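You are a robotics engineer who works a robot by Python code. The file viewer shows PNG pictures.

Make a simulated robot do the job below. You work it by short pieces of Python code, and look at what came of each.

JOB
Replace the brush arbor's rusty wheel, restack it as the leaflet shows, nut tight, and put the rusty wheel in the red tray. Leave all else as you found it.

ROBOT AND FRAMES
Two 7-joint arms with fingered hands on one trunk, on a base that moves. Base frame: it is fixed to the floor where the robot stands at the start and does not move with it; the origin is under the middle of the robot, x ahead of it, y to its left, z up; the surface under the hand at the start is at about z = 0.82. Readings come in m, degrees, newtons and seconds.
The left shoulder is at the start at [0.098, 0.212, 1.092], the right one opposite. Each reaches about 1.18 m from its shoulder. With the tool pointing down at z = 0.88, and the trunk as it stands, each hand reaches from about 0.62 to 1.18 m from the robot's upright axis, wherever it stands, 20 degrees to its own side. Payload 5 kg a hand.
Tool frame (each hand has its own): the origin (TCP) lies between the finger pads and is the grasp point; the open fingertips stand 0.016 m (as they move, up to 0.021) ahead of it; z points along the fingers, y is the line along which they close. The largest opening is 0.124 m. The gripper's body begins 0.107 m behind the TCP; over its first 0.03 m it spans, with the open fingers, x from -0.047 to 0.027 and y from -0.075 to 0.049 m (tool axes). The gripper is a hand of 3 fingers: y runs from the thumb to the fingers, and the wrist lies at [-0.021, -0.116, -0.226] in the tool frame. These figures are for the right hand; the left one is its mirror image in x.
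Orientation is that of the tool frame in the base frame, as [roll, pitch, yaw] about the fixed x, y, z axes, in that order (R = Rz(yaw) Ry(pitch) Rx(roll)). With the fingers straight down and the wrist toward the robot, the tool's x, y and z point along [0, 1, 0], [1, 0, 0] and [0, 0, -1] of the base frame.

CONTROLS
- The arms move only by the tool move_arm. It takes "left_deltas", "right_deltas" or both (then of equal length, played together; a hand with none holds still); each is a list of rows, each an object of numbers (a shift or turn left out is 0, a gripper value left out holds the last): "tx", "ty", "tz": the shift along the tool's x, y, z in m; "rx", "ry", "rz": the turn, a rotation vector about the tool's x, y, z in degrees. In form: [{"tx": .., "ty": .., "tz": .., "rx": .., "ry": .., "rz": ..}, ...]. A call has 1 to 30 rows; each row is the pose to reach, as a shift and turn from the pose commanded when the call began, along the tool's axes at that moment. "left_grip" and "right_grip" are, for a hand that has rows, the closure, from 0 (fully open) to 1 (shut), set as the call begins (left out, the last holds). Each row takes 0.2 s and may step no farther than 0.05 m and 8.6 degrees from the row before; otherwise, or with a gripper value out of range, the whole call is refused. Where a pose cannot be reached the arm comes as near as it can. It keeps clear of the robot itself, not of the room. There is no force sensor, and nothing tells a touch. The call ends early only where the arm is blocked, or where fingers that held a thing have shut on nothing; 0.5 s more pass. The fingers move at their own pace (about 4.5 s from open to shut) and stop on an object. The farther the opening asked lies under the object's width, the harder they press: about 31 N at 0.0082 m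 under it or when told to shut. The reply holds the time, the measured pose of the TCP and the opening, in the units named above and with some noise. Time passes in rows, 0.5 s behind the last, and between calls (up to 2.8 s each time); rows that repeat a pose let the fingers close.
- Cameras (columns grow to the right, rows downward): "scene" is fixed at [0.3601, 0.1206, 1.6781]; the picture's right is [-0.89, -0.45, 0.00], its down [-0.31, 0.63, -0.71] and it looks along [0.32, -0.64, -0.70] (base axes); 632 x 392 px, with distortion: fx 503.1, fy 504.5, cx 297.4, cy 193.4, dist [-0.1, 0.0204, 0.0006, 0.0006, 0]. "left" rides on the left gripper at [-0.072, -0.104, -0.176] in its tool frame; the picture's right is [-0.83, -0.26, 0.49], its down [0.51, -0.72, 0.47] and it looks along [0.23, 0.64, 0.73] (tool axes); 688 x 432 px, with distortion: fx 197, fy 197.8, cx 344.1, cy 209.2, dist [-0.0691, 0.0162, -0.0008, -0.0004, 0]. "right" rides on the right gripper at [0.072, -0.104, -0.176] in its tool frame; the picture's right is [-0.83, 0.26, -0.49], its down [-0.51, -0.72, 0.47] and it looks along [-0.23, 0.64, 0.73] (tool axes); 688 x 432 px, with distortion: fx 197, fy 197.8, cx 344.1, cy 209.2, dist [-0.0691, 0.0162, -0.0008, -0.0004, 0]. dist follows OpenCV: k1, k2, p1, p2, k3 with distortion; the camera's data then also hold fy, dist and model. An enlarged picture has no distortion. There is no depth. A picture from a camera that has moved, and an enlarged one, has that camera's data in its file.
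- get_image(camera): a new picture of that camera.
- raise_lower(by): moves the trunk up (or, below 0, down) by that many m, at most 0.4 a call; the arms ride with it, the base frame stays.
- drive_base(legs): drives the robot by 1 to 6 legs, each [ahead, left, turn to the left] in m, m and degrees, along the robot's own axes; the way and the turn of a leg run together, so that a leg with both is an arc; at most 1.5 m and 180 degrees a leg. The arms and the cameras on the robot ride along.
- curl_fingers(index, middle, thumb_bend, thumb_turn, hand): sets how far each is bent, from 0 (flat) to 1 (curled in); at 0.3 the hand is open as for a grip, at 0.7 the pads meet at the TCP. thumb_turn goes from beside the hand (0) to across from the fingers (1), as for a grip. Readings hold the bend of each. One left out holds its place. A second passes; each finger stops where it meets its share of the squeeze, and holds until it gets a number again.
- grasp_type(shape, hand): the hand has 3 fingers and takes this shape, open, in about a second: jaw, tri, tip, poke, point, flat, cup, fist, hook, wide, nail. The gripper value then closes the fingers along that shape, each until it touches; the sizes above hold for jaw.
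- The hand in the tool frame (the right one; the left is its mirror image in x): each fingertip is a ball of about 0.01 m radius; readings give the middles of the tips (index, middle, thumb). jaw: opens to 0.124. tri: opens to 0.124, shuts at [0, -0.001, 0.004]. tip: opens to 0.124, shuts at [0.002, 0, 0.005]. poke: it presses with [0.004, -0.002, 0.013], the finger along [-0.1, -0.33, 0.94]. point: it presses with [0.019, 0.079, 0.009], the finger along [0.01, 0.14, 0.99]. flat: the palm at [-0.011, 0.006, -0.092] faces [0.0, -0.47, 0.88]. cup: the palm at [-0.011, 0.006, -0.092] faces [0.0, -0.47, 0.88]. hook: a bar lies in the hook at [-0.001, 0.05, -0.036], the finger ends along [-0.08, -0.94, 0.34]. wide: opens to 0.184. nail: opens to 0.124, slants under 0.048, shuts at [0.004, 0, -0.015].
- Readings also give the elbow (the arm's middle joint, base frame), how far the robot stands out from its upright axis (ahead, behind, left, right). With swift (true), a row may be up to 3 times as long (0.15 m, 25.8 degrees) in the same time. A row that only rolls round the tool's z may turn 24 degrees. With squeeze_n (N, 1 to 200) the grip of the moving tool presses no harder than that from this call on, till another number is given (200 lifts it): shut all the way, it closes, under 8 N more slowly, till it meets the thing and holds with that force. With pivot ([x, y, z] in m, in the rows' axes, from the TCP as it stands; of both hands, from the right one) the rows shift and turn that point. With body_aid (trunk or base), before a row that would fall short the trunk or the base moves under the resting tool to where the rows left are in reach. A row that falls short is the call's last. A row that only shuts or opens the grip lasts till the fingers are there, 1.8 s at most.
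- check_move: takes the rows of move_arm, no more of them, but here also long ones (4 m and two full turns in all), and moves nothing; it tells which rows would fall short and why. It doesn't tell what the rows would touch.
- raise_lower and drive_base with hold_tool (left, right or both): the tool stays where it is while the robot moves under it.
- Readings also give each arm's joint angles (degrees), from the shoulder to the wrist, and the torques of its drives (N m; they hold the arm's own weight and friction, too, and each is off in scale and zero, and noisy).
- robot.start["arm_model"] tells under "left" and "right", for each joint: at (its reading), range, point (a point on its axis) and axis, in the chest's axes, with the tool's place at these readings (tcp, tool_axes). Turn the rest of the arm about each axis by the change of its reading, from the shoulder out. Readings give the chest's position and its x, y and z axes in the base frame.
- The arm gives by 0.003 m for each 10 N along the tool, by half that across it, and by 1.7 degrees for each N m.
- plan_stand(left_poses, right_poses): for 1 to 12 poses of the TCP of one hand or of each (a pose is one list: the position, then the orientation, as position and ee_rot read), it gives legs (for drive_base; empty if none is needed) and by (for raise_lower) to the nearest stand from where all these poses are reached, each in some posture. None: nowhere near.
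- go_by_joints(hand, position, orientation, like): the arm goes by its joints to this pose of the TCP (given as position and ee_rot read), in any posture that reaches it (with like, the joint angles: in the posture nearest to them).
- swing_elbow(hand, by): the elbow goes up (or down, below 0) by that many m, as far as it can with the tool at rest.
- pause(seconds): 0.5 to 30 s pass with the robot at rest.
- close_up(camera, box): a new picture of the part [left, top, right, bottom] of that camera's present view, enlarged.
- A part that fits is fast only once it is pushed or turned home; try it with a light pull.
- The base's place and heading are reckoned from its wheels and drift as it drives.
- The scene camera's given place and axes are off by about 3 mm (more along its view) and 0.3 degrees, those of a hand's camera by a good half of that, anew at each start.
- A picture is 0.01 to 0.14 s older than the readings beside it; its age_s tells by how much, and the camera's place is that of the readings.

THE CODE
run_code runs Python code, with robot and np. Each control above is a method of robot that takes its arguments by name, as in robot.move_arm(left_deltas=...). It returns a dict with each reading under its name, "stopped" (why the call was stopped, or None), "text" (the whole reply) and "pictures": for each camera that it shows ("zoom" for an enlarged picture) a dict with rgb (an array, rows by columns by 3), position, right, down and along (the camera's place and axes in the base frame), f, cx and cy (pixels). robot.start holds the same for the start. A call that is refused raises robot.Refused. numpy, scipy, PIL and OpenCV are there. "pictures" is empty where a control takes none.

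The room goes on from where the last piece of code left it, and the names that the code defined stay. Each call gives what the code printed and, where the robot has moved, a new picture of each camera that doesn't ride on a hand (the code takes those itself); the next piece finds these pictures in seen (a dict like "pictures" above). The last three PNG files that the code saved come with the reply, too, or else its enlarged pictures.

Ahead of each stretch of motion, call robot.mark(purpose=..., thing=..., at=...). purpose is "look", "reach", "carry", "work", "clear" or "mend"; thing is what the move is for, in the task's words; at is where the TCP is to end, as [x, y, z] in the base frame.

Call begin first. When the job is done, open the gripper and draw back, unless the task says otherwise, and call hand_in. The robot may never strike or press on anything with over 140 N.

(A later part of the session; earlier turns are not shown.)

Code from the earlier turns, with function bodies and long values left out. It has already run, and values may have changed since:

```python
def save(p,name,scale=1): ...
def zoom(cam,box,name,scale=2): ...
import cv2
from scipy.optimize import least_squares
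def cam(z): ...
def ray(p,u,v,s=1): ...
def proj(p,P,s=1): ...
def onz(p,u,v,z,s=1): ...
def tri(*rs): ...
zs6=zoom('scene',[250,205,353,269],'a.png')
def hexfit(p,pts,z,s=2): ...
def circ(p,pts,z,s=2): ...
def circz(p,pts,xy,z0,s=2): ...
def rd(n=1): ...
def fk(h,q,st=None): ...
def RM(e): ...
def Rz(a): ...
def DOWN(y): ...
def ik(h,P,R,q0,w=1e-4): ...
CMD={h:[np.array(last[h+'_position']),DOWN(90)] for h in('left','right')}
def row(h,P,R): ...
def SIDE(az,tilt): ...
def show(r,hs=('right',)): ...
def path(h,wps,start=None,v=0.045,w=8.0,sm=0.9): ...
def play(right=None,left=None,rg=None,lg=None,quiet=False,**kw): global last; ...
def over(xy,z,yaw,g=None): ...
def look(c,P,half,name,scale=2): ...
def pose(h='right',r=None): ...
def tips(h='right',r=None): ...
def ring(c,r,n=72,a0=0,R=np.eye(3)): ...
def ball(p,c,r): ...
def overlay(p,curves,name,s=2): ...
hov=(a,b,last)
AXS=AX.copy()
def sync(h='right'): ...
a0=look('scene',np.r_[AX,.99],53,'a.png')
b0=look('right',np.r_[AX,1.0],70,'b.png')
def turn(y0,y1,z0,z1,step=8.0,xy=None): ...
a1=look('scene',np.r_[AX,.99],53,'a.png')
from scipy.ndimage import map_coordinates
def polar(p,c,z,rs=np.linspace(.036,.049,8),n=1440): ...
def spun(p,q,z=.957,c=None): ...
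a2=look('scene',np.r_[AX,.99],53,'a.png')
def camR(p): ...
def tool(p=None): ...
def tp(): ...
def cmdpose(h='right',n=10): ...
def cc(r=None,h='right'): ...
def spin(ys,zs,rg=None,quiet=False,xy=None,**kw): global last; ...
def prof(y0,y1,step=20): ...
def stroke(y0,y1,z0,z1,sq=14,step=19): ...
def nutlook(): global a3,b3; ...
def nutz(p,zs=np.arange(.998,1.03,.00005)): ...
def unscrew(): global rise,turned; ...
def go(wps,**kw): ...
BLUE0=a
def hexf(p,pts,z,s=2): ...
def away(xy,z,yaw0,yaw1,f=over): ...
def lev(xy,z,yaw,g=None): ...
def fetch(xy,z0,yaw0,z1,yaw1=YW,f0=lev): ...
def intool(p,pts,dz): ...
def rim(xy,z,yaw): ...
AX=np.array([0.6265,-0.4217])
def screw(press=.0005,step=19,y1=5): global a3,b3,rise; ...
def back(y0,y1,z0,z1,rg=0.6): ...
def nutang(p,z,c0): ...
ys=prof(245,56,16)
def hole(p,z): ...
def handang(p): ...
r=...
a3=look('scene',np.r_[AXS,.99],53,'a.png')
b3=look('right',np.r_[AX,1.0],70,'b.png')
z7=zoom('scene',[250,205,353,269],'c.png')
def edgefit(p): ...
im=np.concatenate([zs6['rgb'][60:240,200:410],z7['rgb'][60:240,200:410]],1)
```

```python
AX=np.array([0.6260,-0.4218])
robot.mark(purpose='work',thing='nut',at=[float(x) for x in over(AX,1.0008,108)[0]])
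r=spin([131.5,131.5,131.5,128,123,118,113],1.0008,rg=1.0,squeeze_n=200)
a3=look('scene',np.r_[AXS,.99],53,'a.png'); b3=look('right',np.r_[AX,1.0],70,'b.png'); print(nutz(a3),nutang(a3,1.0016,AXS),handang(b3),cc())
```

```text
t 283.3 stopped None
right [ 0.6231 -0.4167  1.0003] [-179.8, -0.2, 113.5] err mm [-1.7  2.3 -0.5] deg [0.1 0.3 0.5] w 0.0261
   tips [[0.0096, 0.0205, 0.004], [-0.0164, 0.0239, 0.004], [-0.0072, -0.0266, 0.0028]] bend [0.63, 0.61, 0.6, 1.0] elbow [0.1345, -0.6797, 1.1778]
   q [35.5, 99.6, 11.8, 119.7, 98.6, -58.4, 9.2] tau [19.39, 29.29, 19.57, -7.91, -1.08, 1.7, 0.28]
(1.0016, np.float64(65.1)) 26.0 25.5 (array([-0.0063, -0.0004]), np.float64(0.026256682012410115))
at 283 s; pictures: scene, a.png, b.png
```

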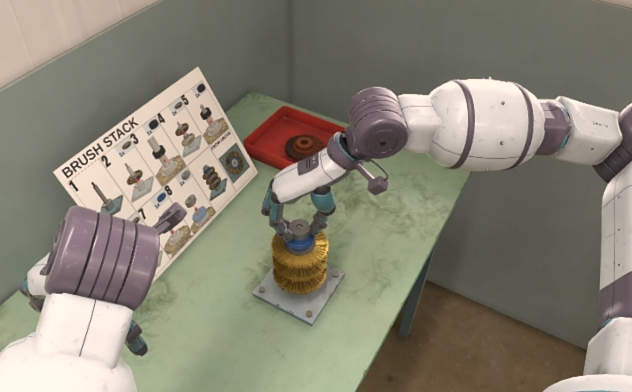

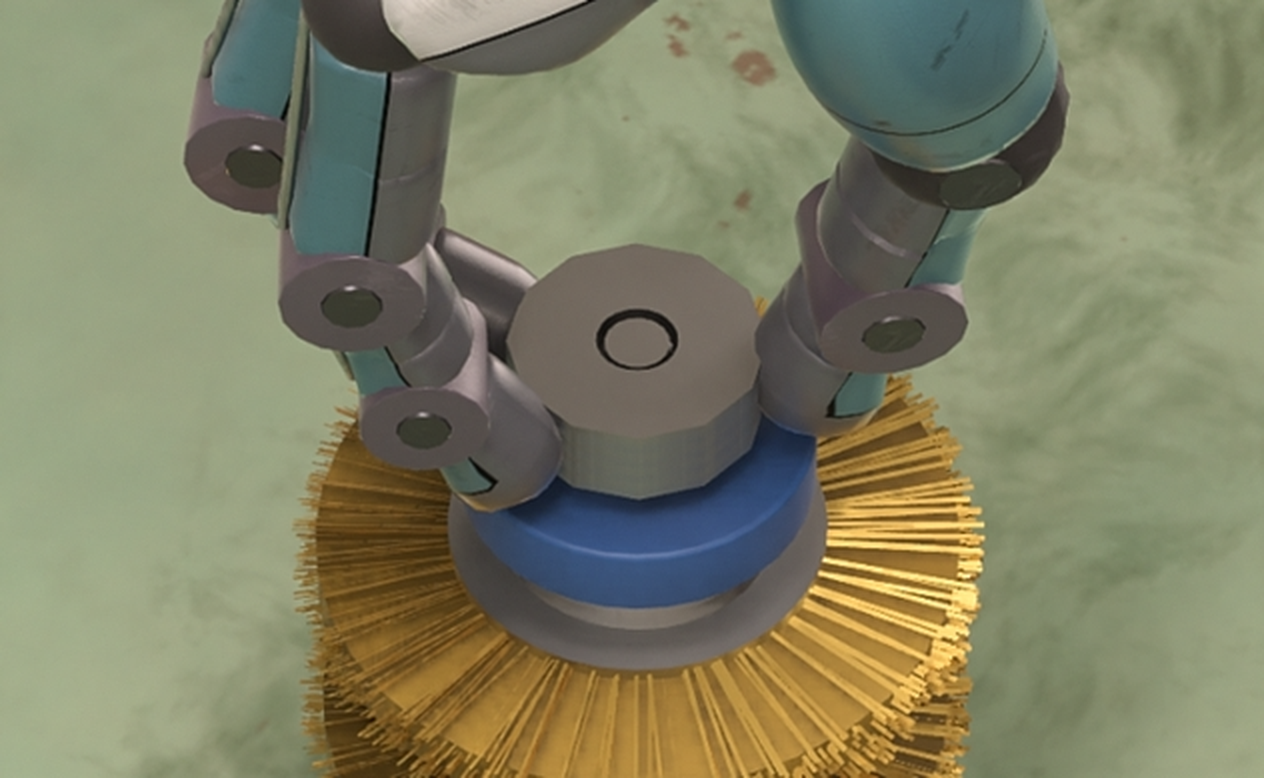

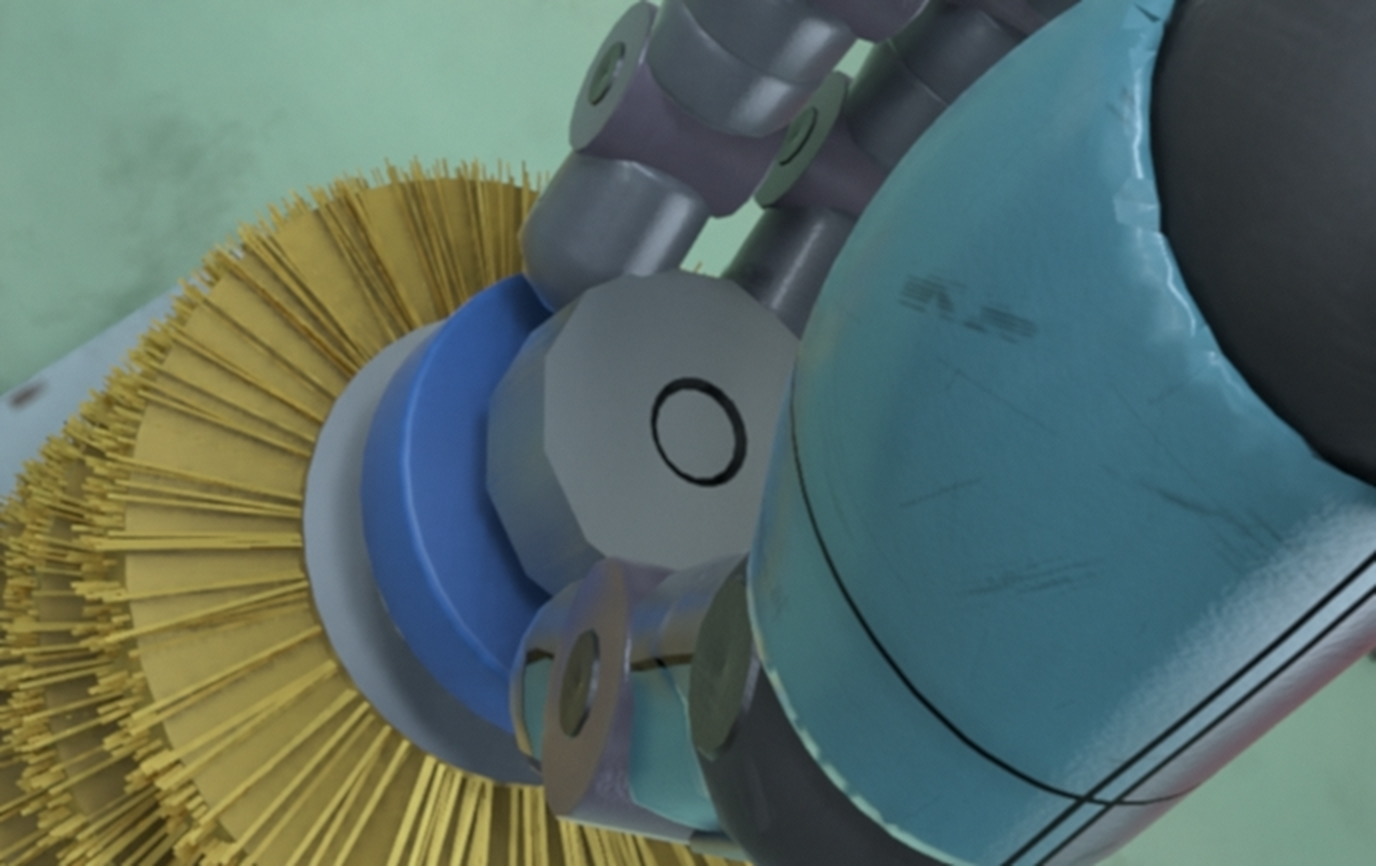

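```python
r=spin([109,105],1.0008)
a3=look('scene',np.r_[AXS,.99],53,'a.png'); b3=look('right',np.r_[AX,1.0],70,'b.png'); print(nutz(a3),nutang(a3,1.0016,AXS),handang(b3),cc())
z7=zoom('scene',[250,205,353,269],'c.png'); print(nutang(z7,1.0016,AXS),nutang(zs6,1.0016,AXS),nutang(a0,1.0016,AXS),nutang(hov[0],1.0016,AXS),edgefit(z7))
im=np.concatenate([zs6['rgb'][70:225,200:410],z7['rgb'][70:225,200:410]],0); save({'rgb':im},'c.png',3.3)
```

```text
t 284.1 stopped None
right [ 0.6229 -0.4144  0.9993] [-179.9, 0.1, 106.2] err mm [-2.3  4.5 -1.5] deg [-0.1  0.1  1.2] w 0.0265
   tips [[0.0089, 0.0185, 0.004], [-0.016, 0.0253, 0.0045], [-0.0001, -0.023, 0.0035]] bend [0.65, 0.6, 0.61, 1.0] elbow [0.1326, -0.6773, 1.1859]
   q [36.7, 100.7, 10.3, 121.9, 93.0, -58.5, 20.3] tau [20.37, 30.7, 19.8, -12.2, -2.83, 0.84, -0.13]
(1.0016, np.float64(65.6)) 28.0 19.5 (array([-0.0093,  0.0007]), np.float64(0.025460682910612188))
c.png 6.07 times; it has an f, cx and cy of its own (389, 632, 3)
28.5 24.5 25.5 25.0 0.032
at 284 s; pictures: scene, a.png, b.png, c.png
```

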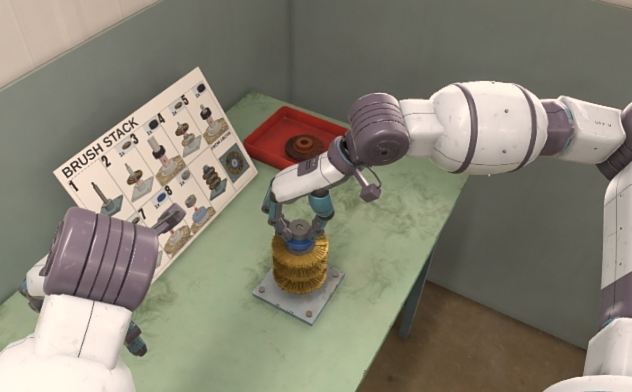

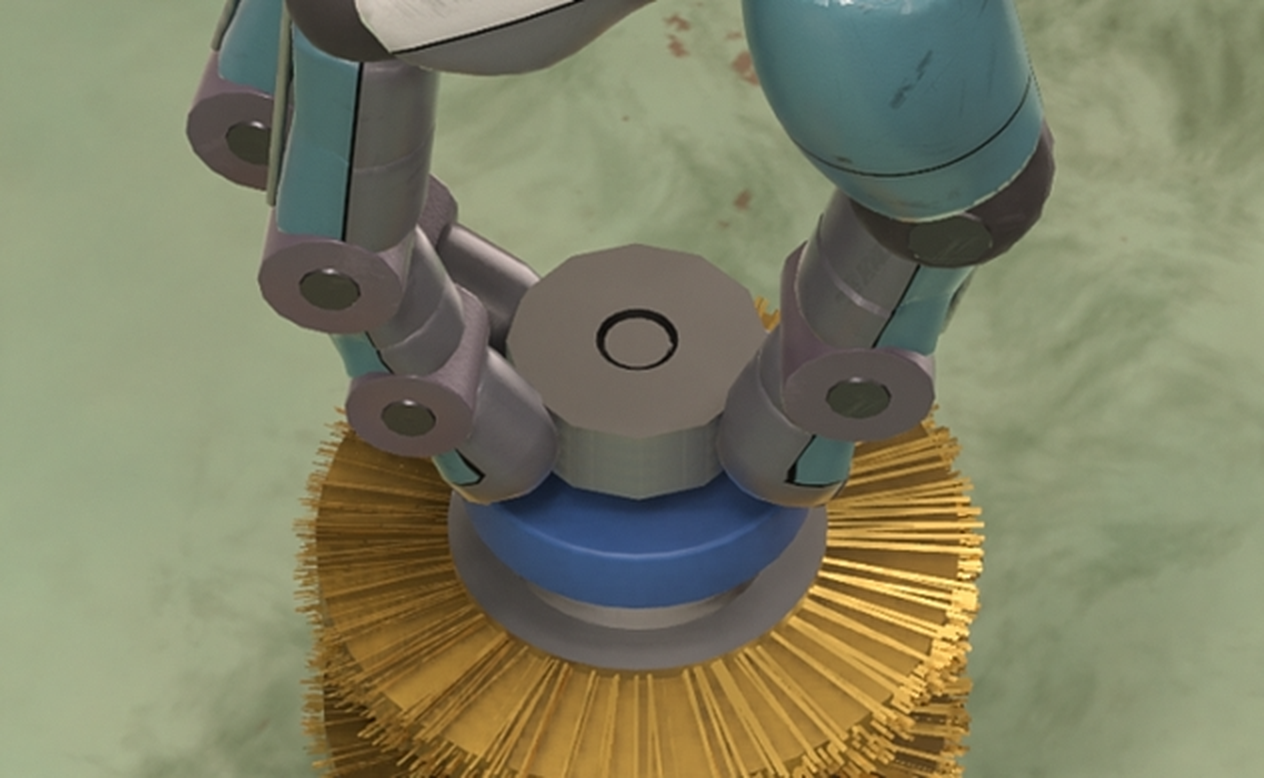

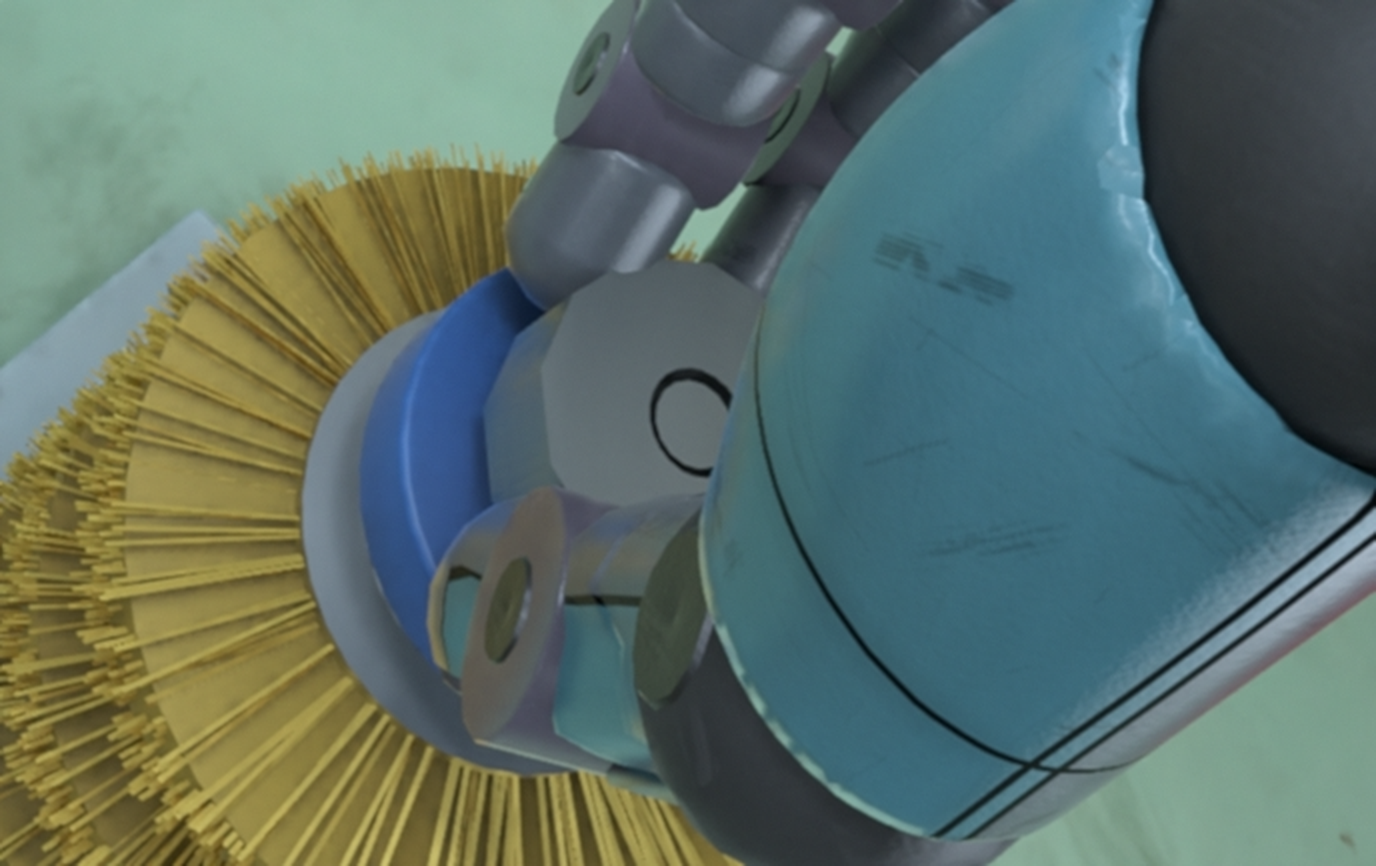

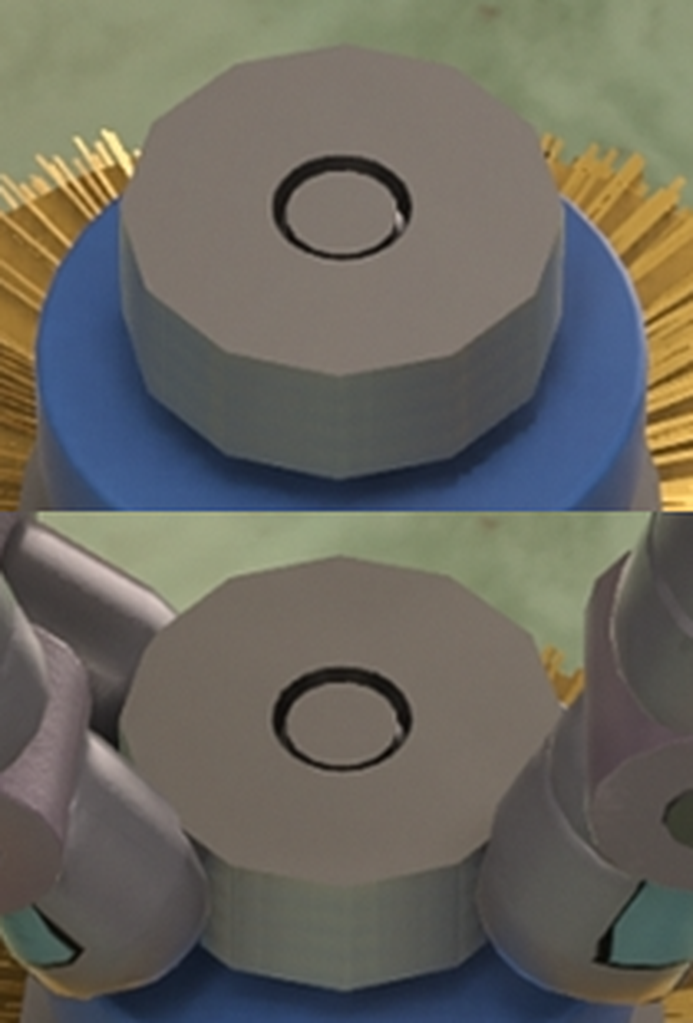

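```python
p0,R0_=CMD['right']
s=[(p0+R0_@np.array([-.004*k,0,0]),R0_@Rz(2*k)) for k in(.33,.67,1)]
r=play(right=s)
a3=look('scene',np.r_[AXS,.99],53,'a.png'); print(nutz(a3),nutang(a3,1.0016,AXS),cc(),spun(BLUE0,a3))
z8=zoom('scene',[250,205,353,269],'c.png'); print(nutang(z8,1.0016,AXS),edgefit(z8))
im=np.concatenate([p['rgb'][70:225,200:410] for p in(zs6,z7,z8)],0); save({'rgb':im},'c.png',3)
```

```text
t 285.0 stopped None
right [ 0.623  -0.4148  0.9995] [180.0, -0.3, 104.2] err mm [-3.3  8.  -1.3] deg [0.3 0.1 1.2] w 0.0265
   tips [[0.0089, 0.0185, 0.004], [-0.0151, 0.0255, 0.0041], [-0.0001, -0.023, 0.0035]] bend [0.65, 0.6, 0.61, 1.0] elbow [0.1332, -0.6798, 1.1903]
   q [37.1, 100.7, 9.9, 122.1, 92.0, -58.8, 22.6] tau [21.57, 31.2, 18.93, -17.33, -4.79, -0.32, -0.39]
(1.0016, np.float64(65.2)) 27.0 (array([-0.0093,  0.0007]), np.float64(0.025446045387217685)) (np.float64(0.25), np.float64(0.64))
c.png 6.07 times; it has an f, cx and cy of its own (389, 632, 3)
27.0 0.036
at 285 s; pictures: scene, a.png, c.png
```

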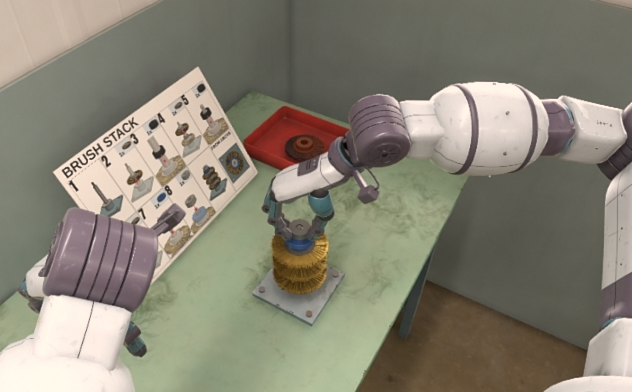

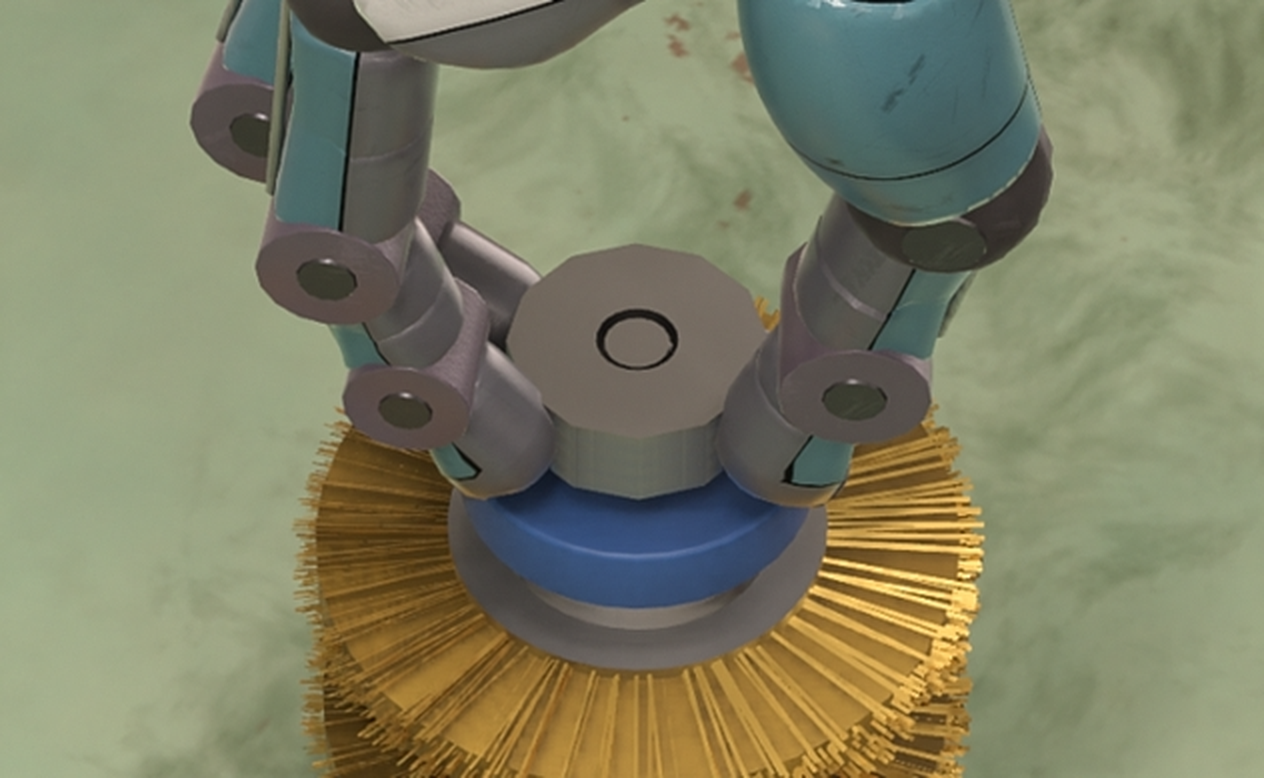

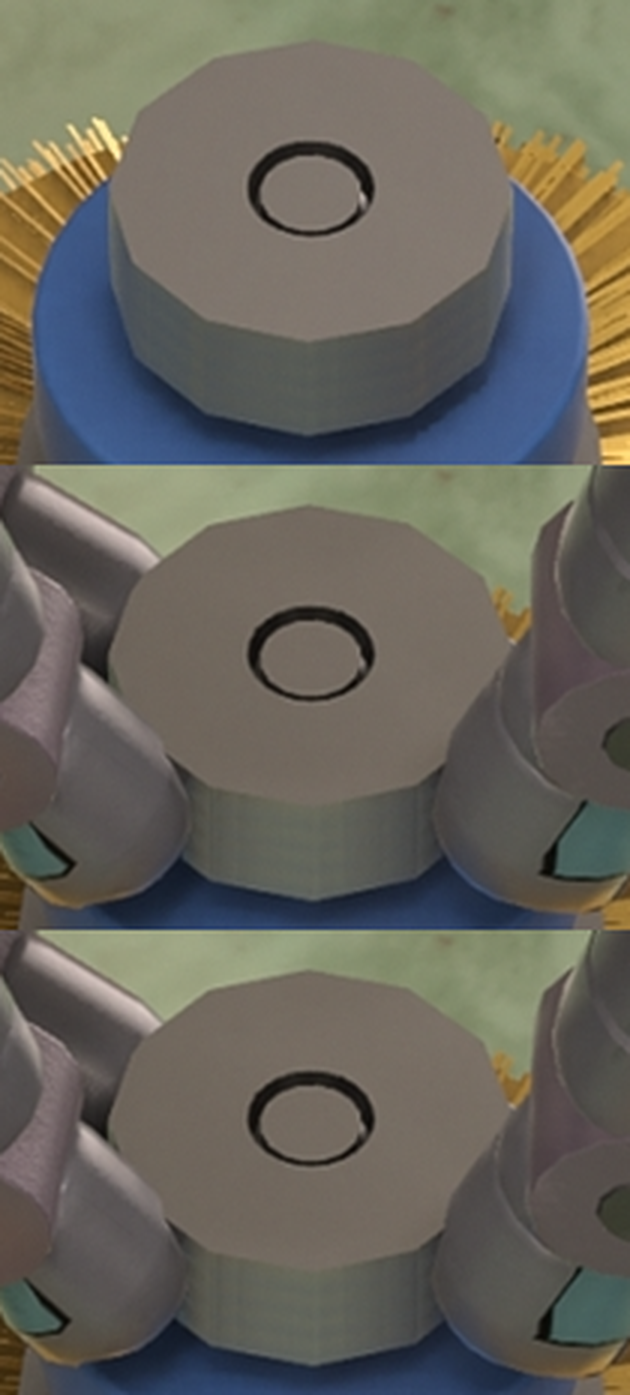

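```python
END=np.array([.44,-.555,1.12])
robot.mark(purpose='clear',thing='nut',at=[float(x) for x in END])
G=np.array([-0.007,0,0]); T=over(AX,1.0008,103)
r=play(right=[T]*4,rg=0.52)
assert r['right_width']>.045
r=go([(*over(AX,1.045,103),.02),(np.array([.58,-.455,1.10]),DOWN(98),.035),(END,DOWN(90),.035)],rg=0.0)
a=zoom('scene',[245,210,355,330],'a.png'); b=zoom('scene',[225,85,385,195],'b.png'); z9=robot.close_up(camera='scene',box=[250,205,353,269])['pictures']['zoom']; print(nutang(z9,1.0016,AXS),edgefit(z9),edgefit(zs6))
c=look('right',np.r_[AX,.93],90,'c.png')
```

```text
t 286.3 stopped None
right [ 0.6249 -0.4157  1.0022] [-179.9, -0.1, 103.1] err mm [ 0.5 -0.7  1.4] deg [0.1 0.1 0.1] w 0.0542
   tips [[0.0088, 0.0384, 0.0049], [-0.0149, 0.0403, 0.0053], [-0.0006, -0.0398, 0.0037]] bend [0.51, 0.5, 0.54, 1.0] elbow [0.1313, -0.679, 1.1978]
   q [36.6, 101.6, 10.3, 122.4, 91.5, -58.5, 24.3] tau [17.99, 29.57, 18.57, -4.6, -0.06, 1.32, 0.14]
t 289.0 stopped None
right [ 0.4409 -0.5542  1.1201] [179.8, -0.3, 90.0] err mm [0.9 0.8 0.1] deg [ 0.3 -0.2 -0. ] w 0.1167
   tips [[0.0094, 0.071, 0.0031], [-0.0156, 0.0713, 0.0053], [-0.0006, -0.0723, 0.0016]] bend [0.3, 0.3, 0.34, 0.99] elbow [0.1107, -0.6718, 0.9685]
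   q [34.1, 71.6, 59.2, 123.7, 88.1, -113.2, 19.2] tau [11.13, 32.62, 10.63, -1.77, 0.04, 1.19, 0.08]
a.png 3.22 times; it has an f, cx and cy of its own (389, 632, 3)
b.png 3.52 times; it has an f, cx and cy of its own (389, 632, 3)
27.5 0.009 0.016
at 290 s; pictures: scene, a.png, b.png, c.png
```

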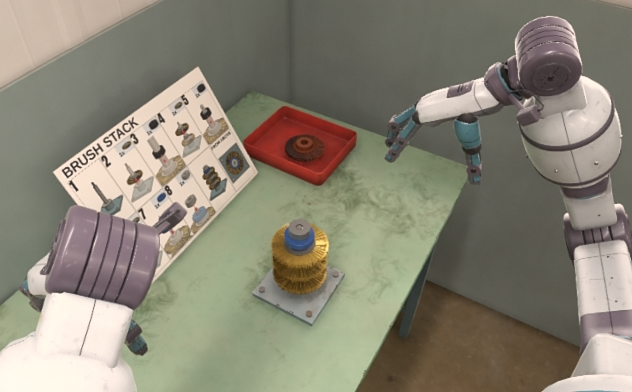

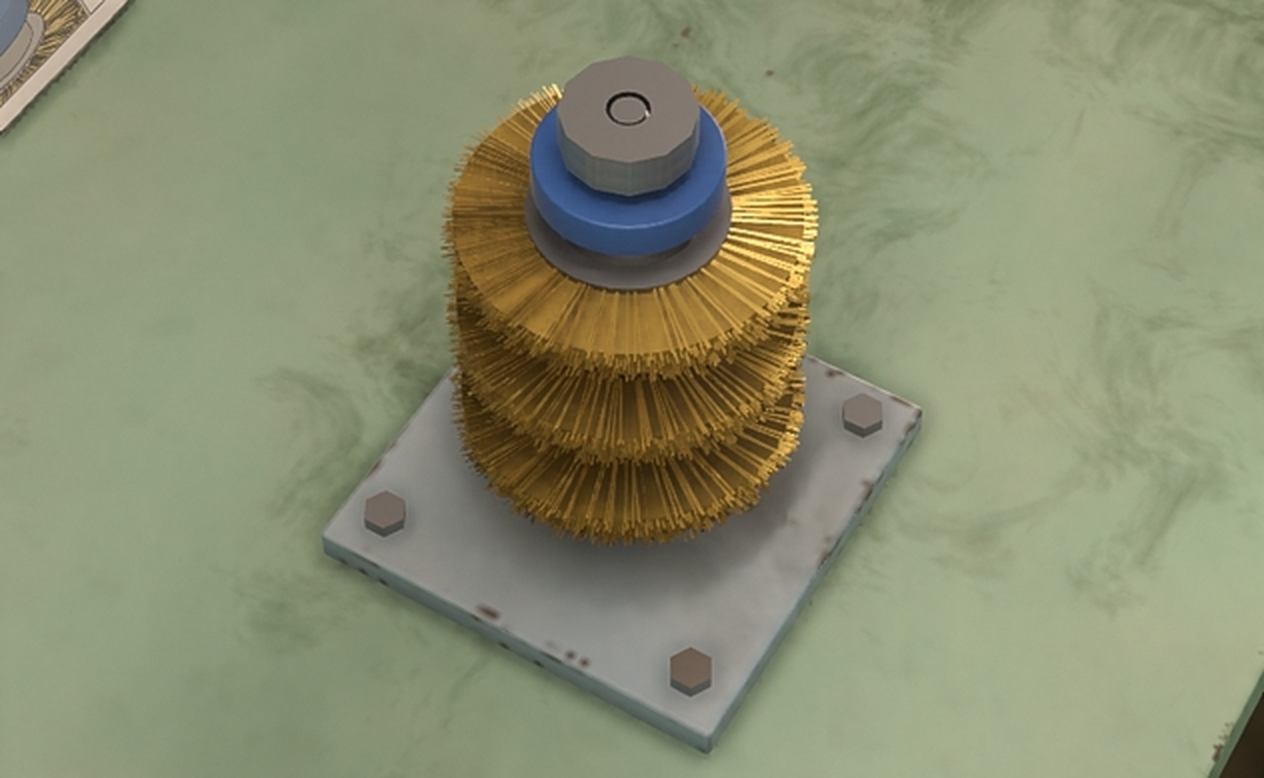

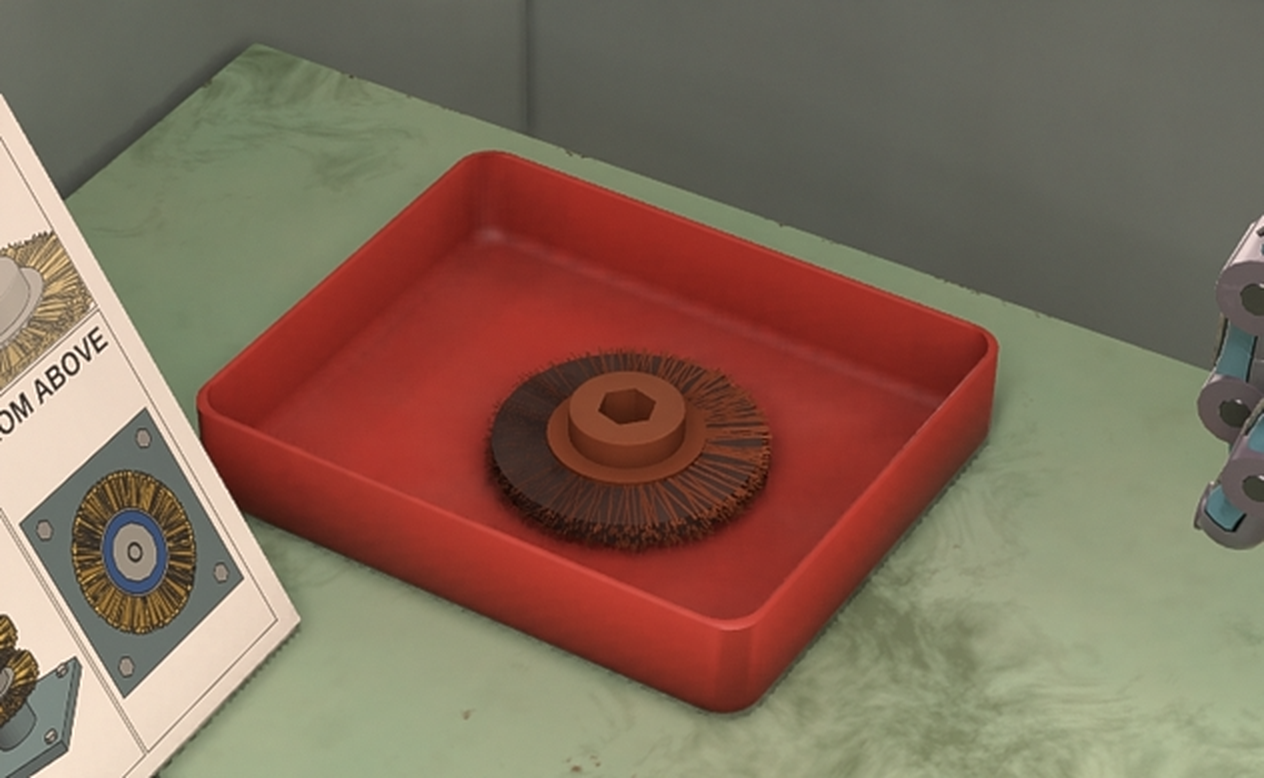

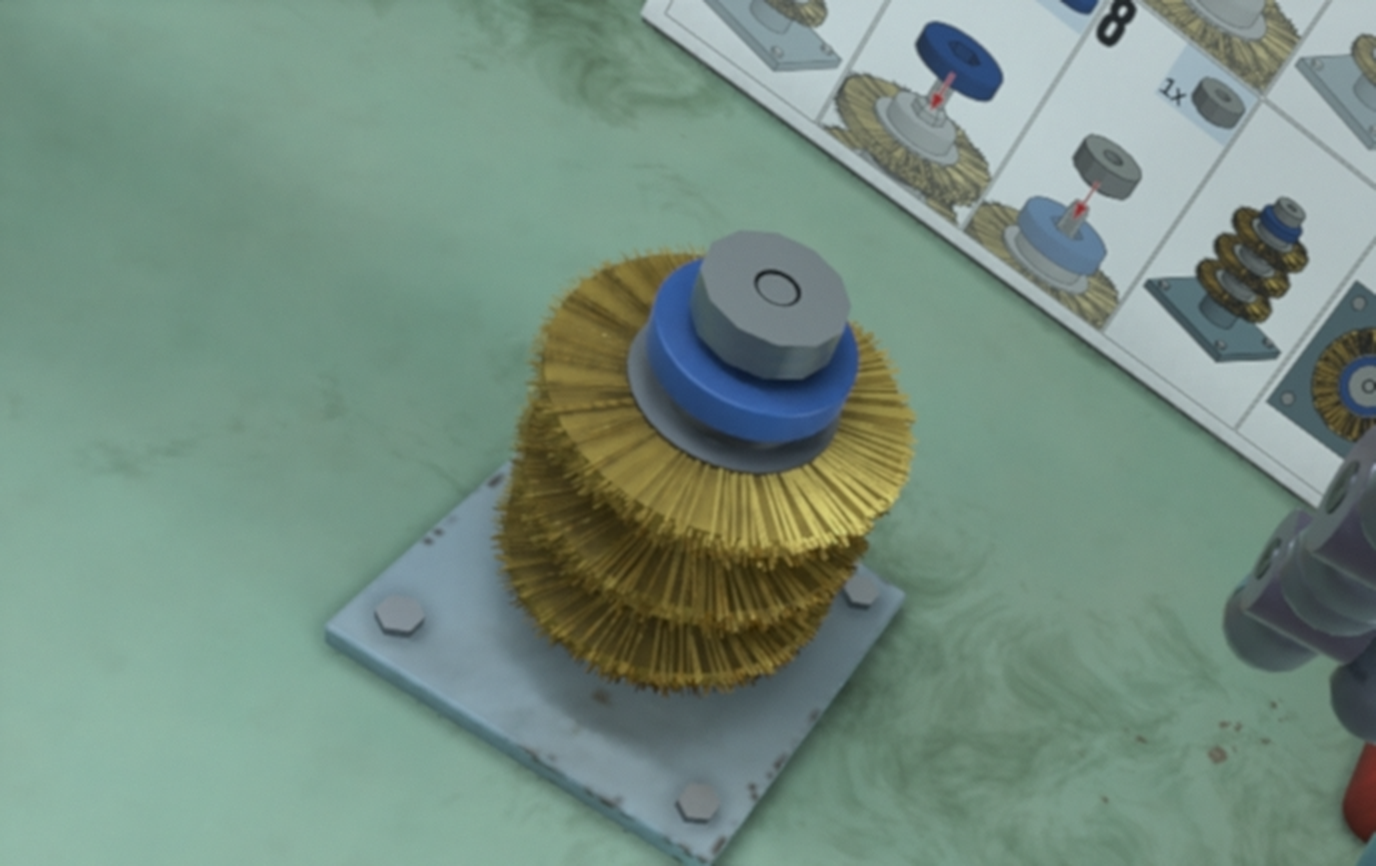

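Request:
hand_in()

```text
Handed in.
```

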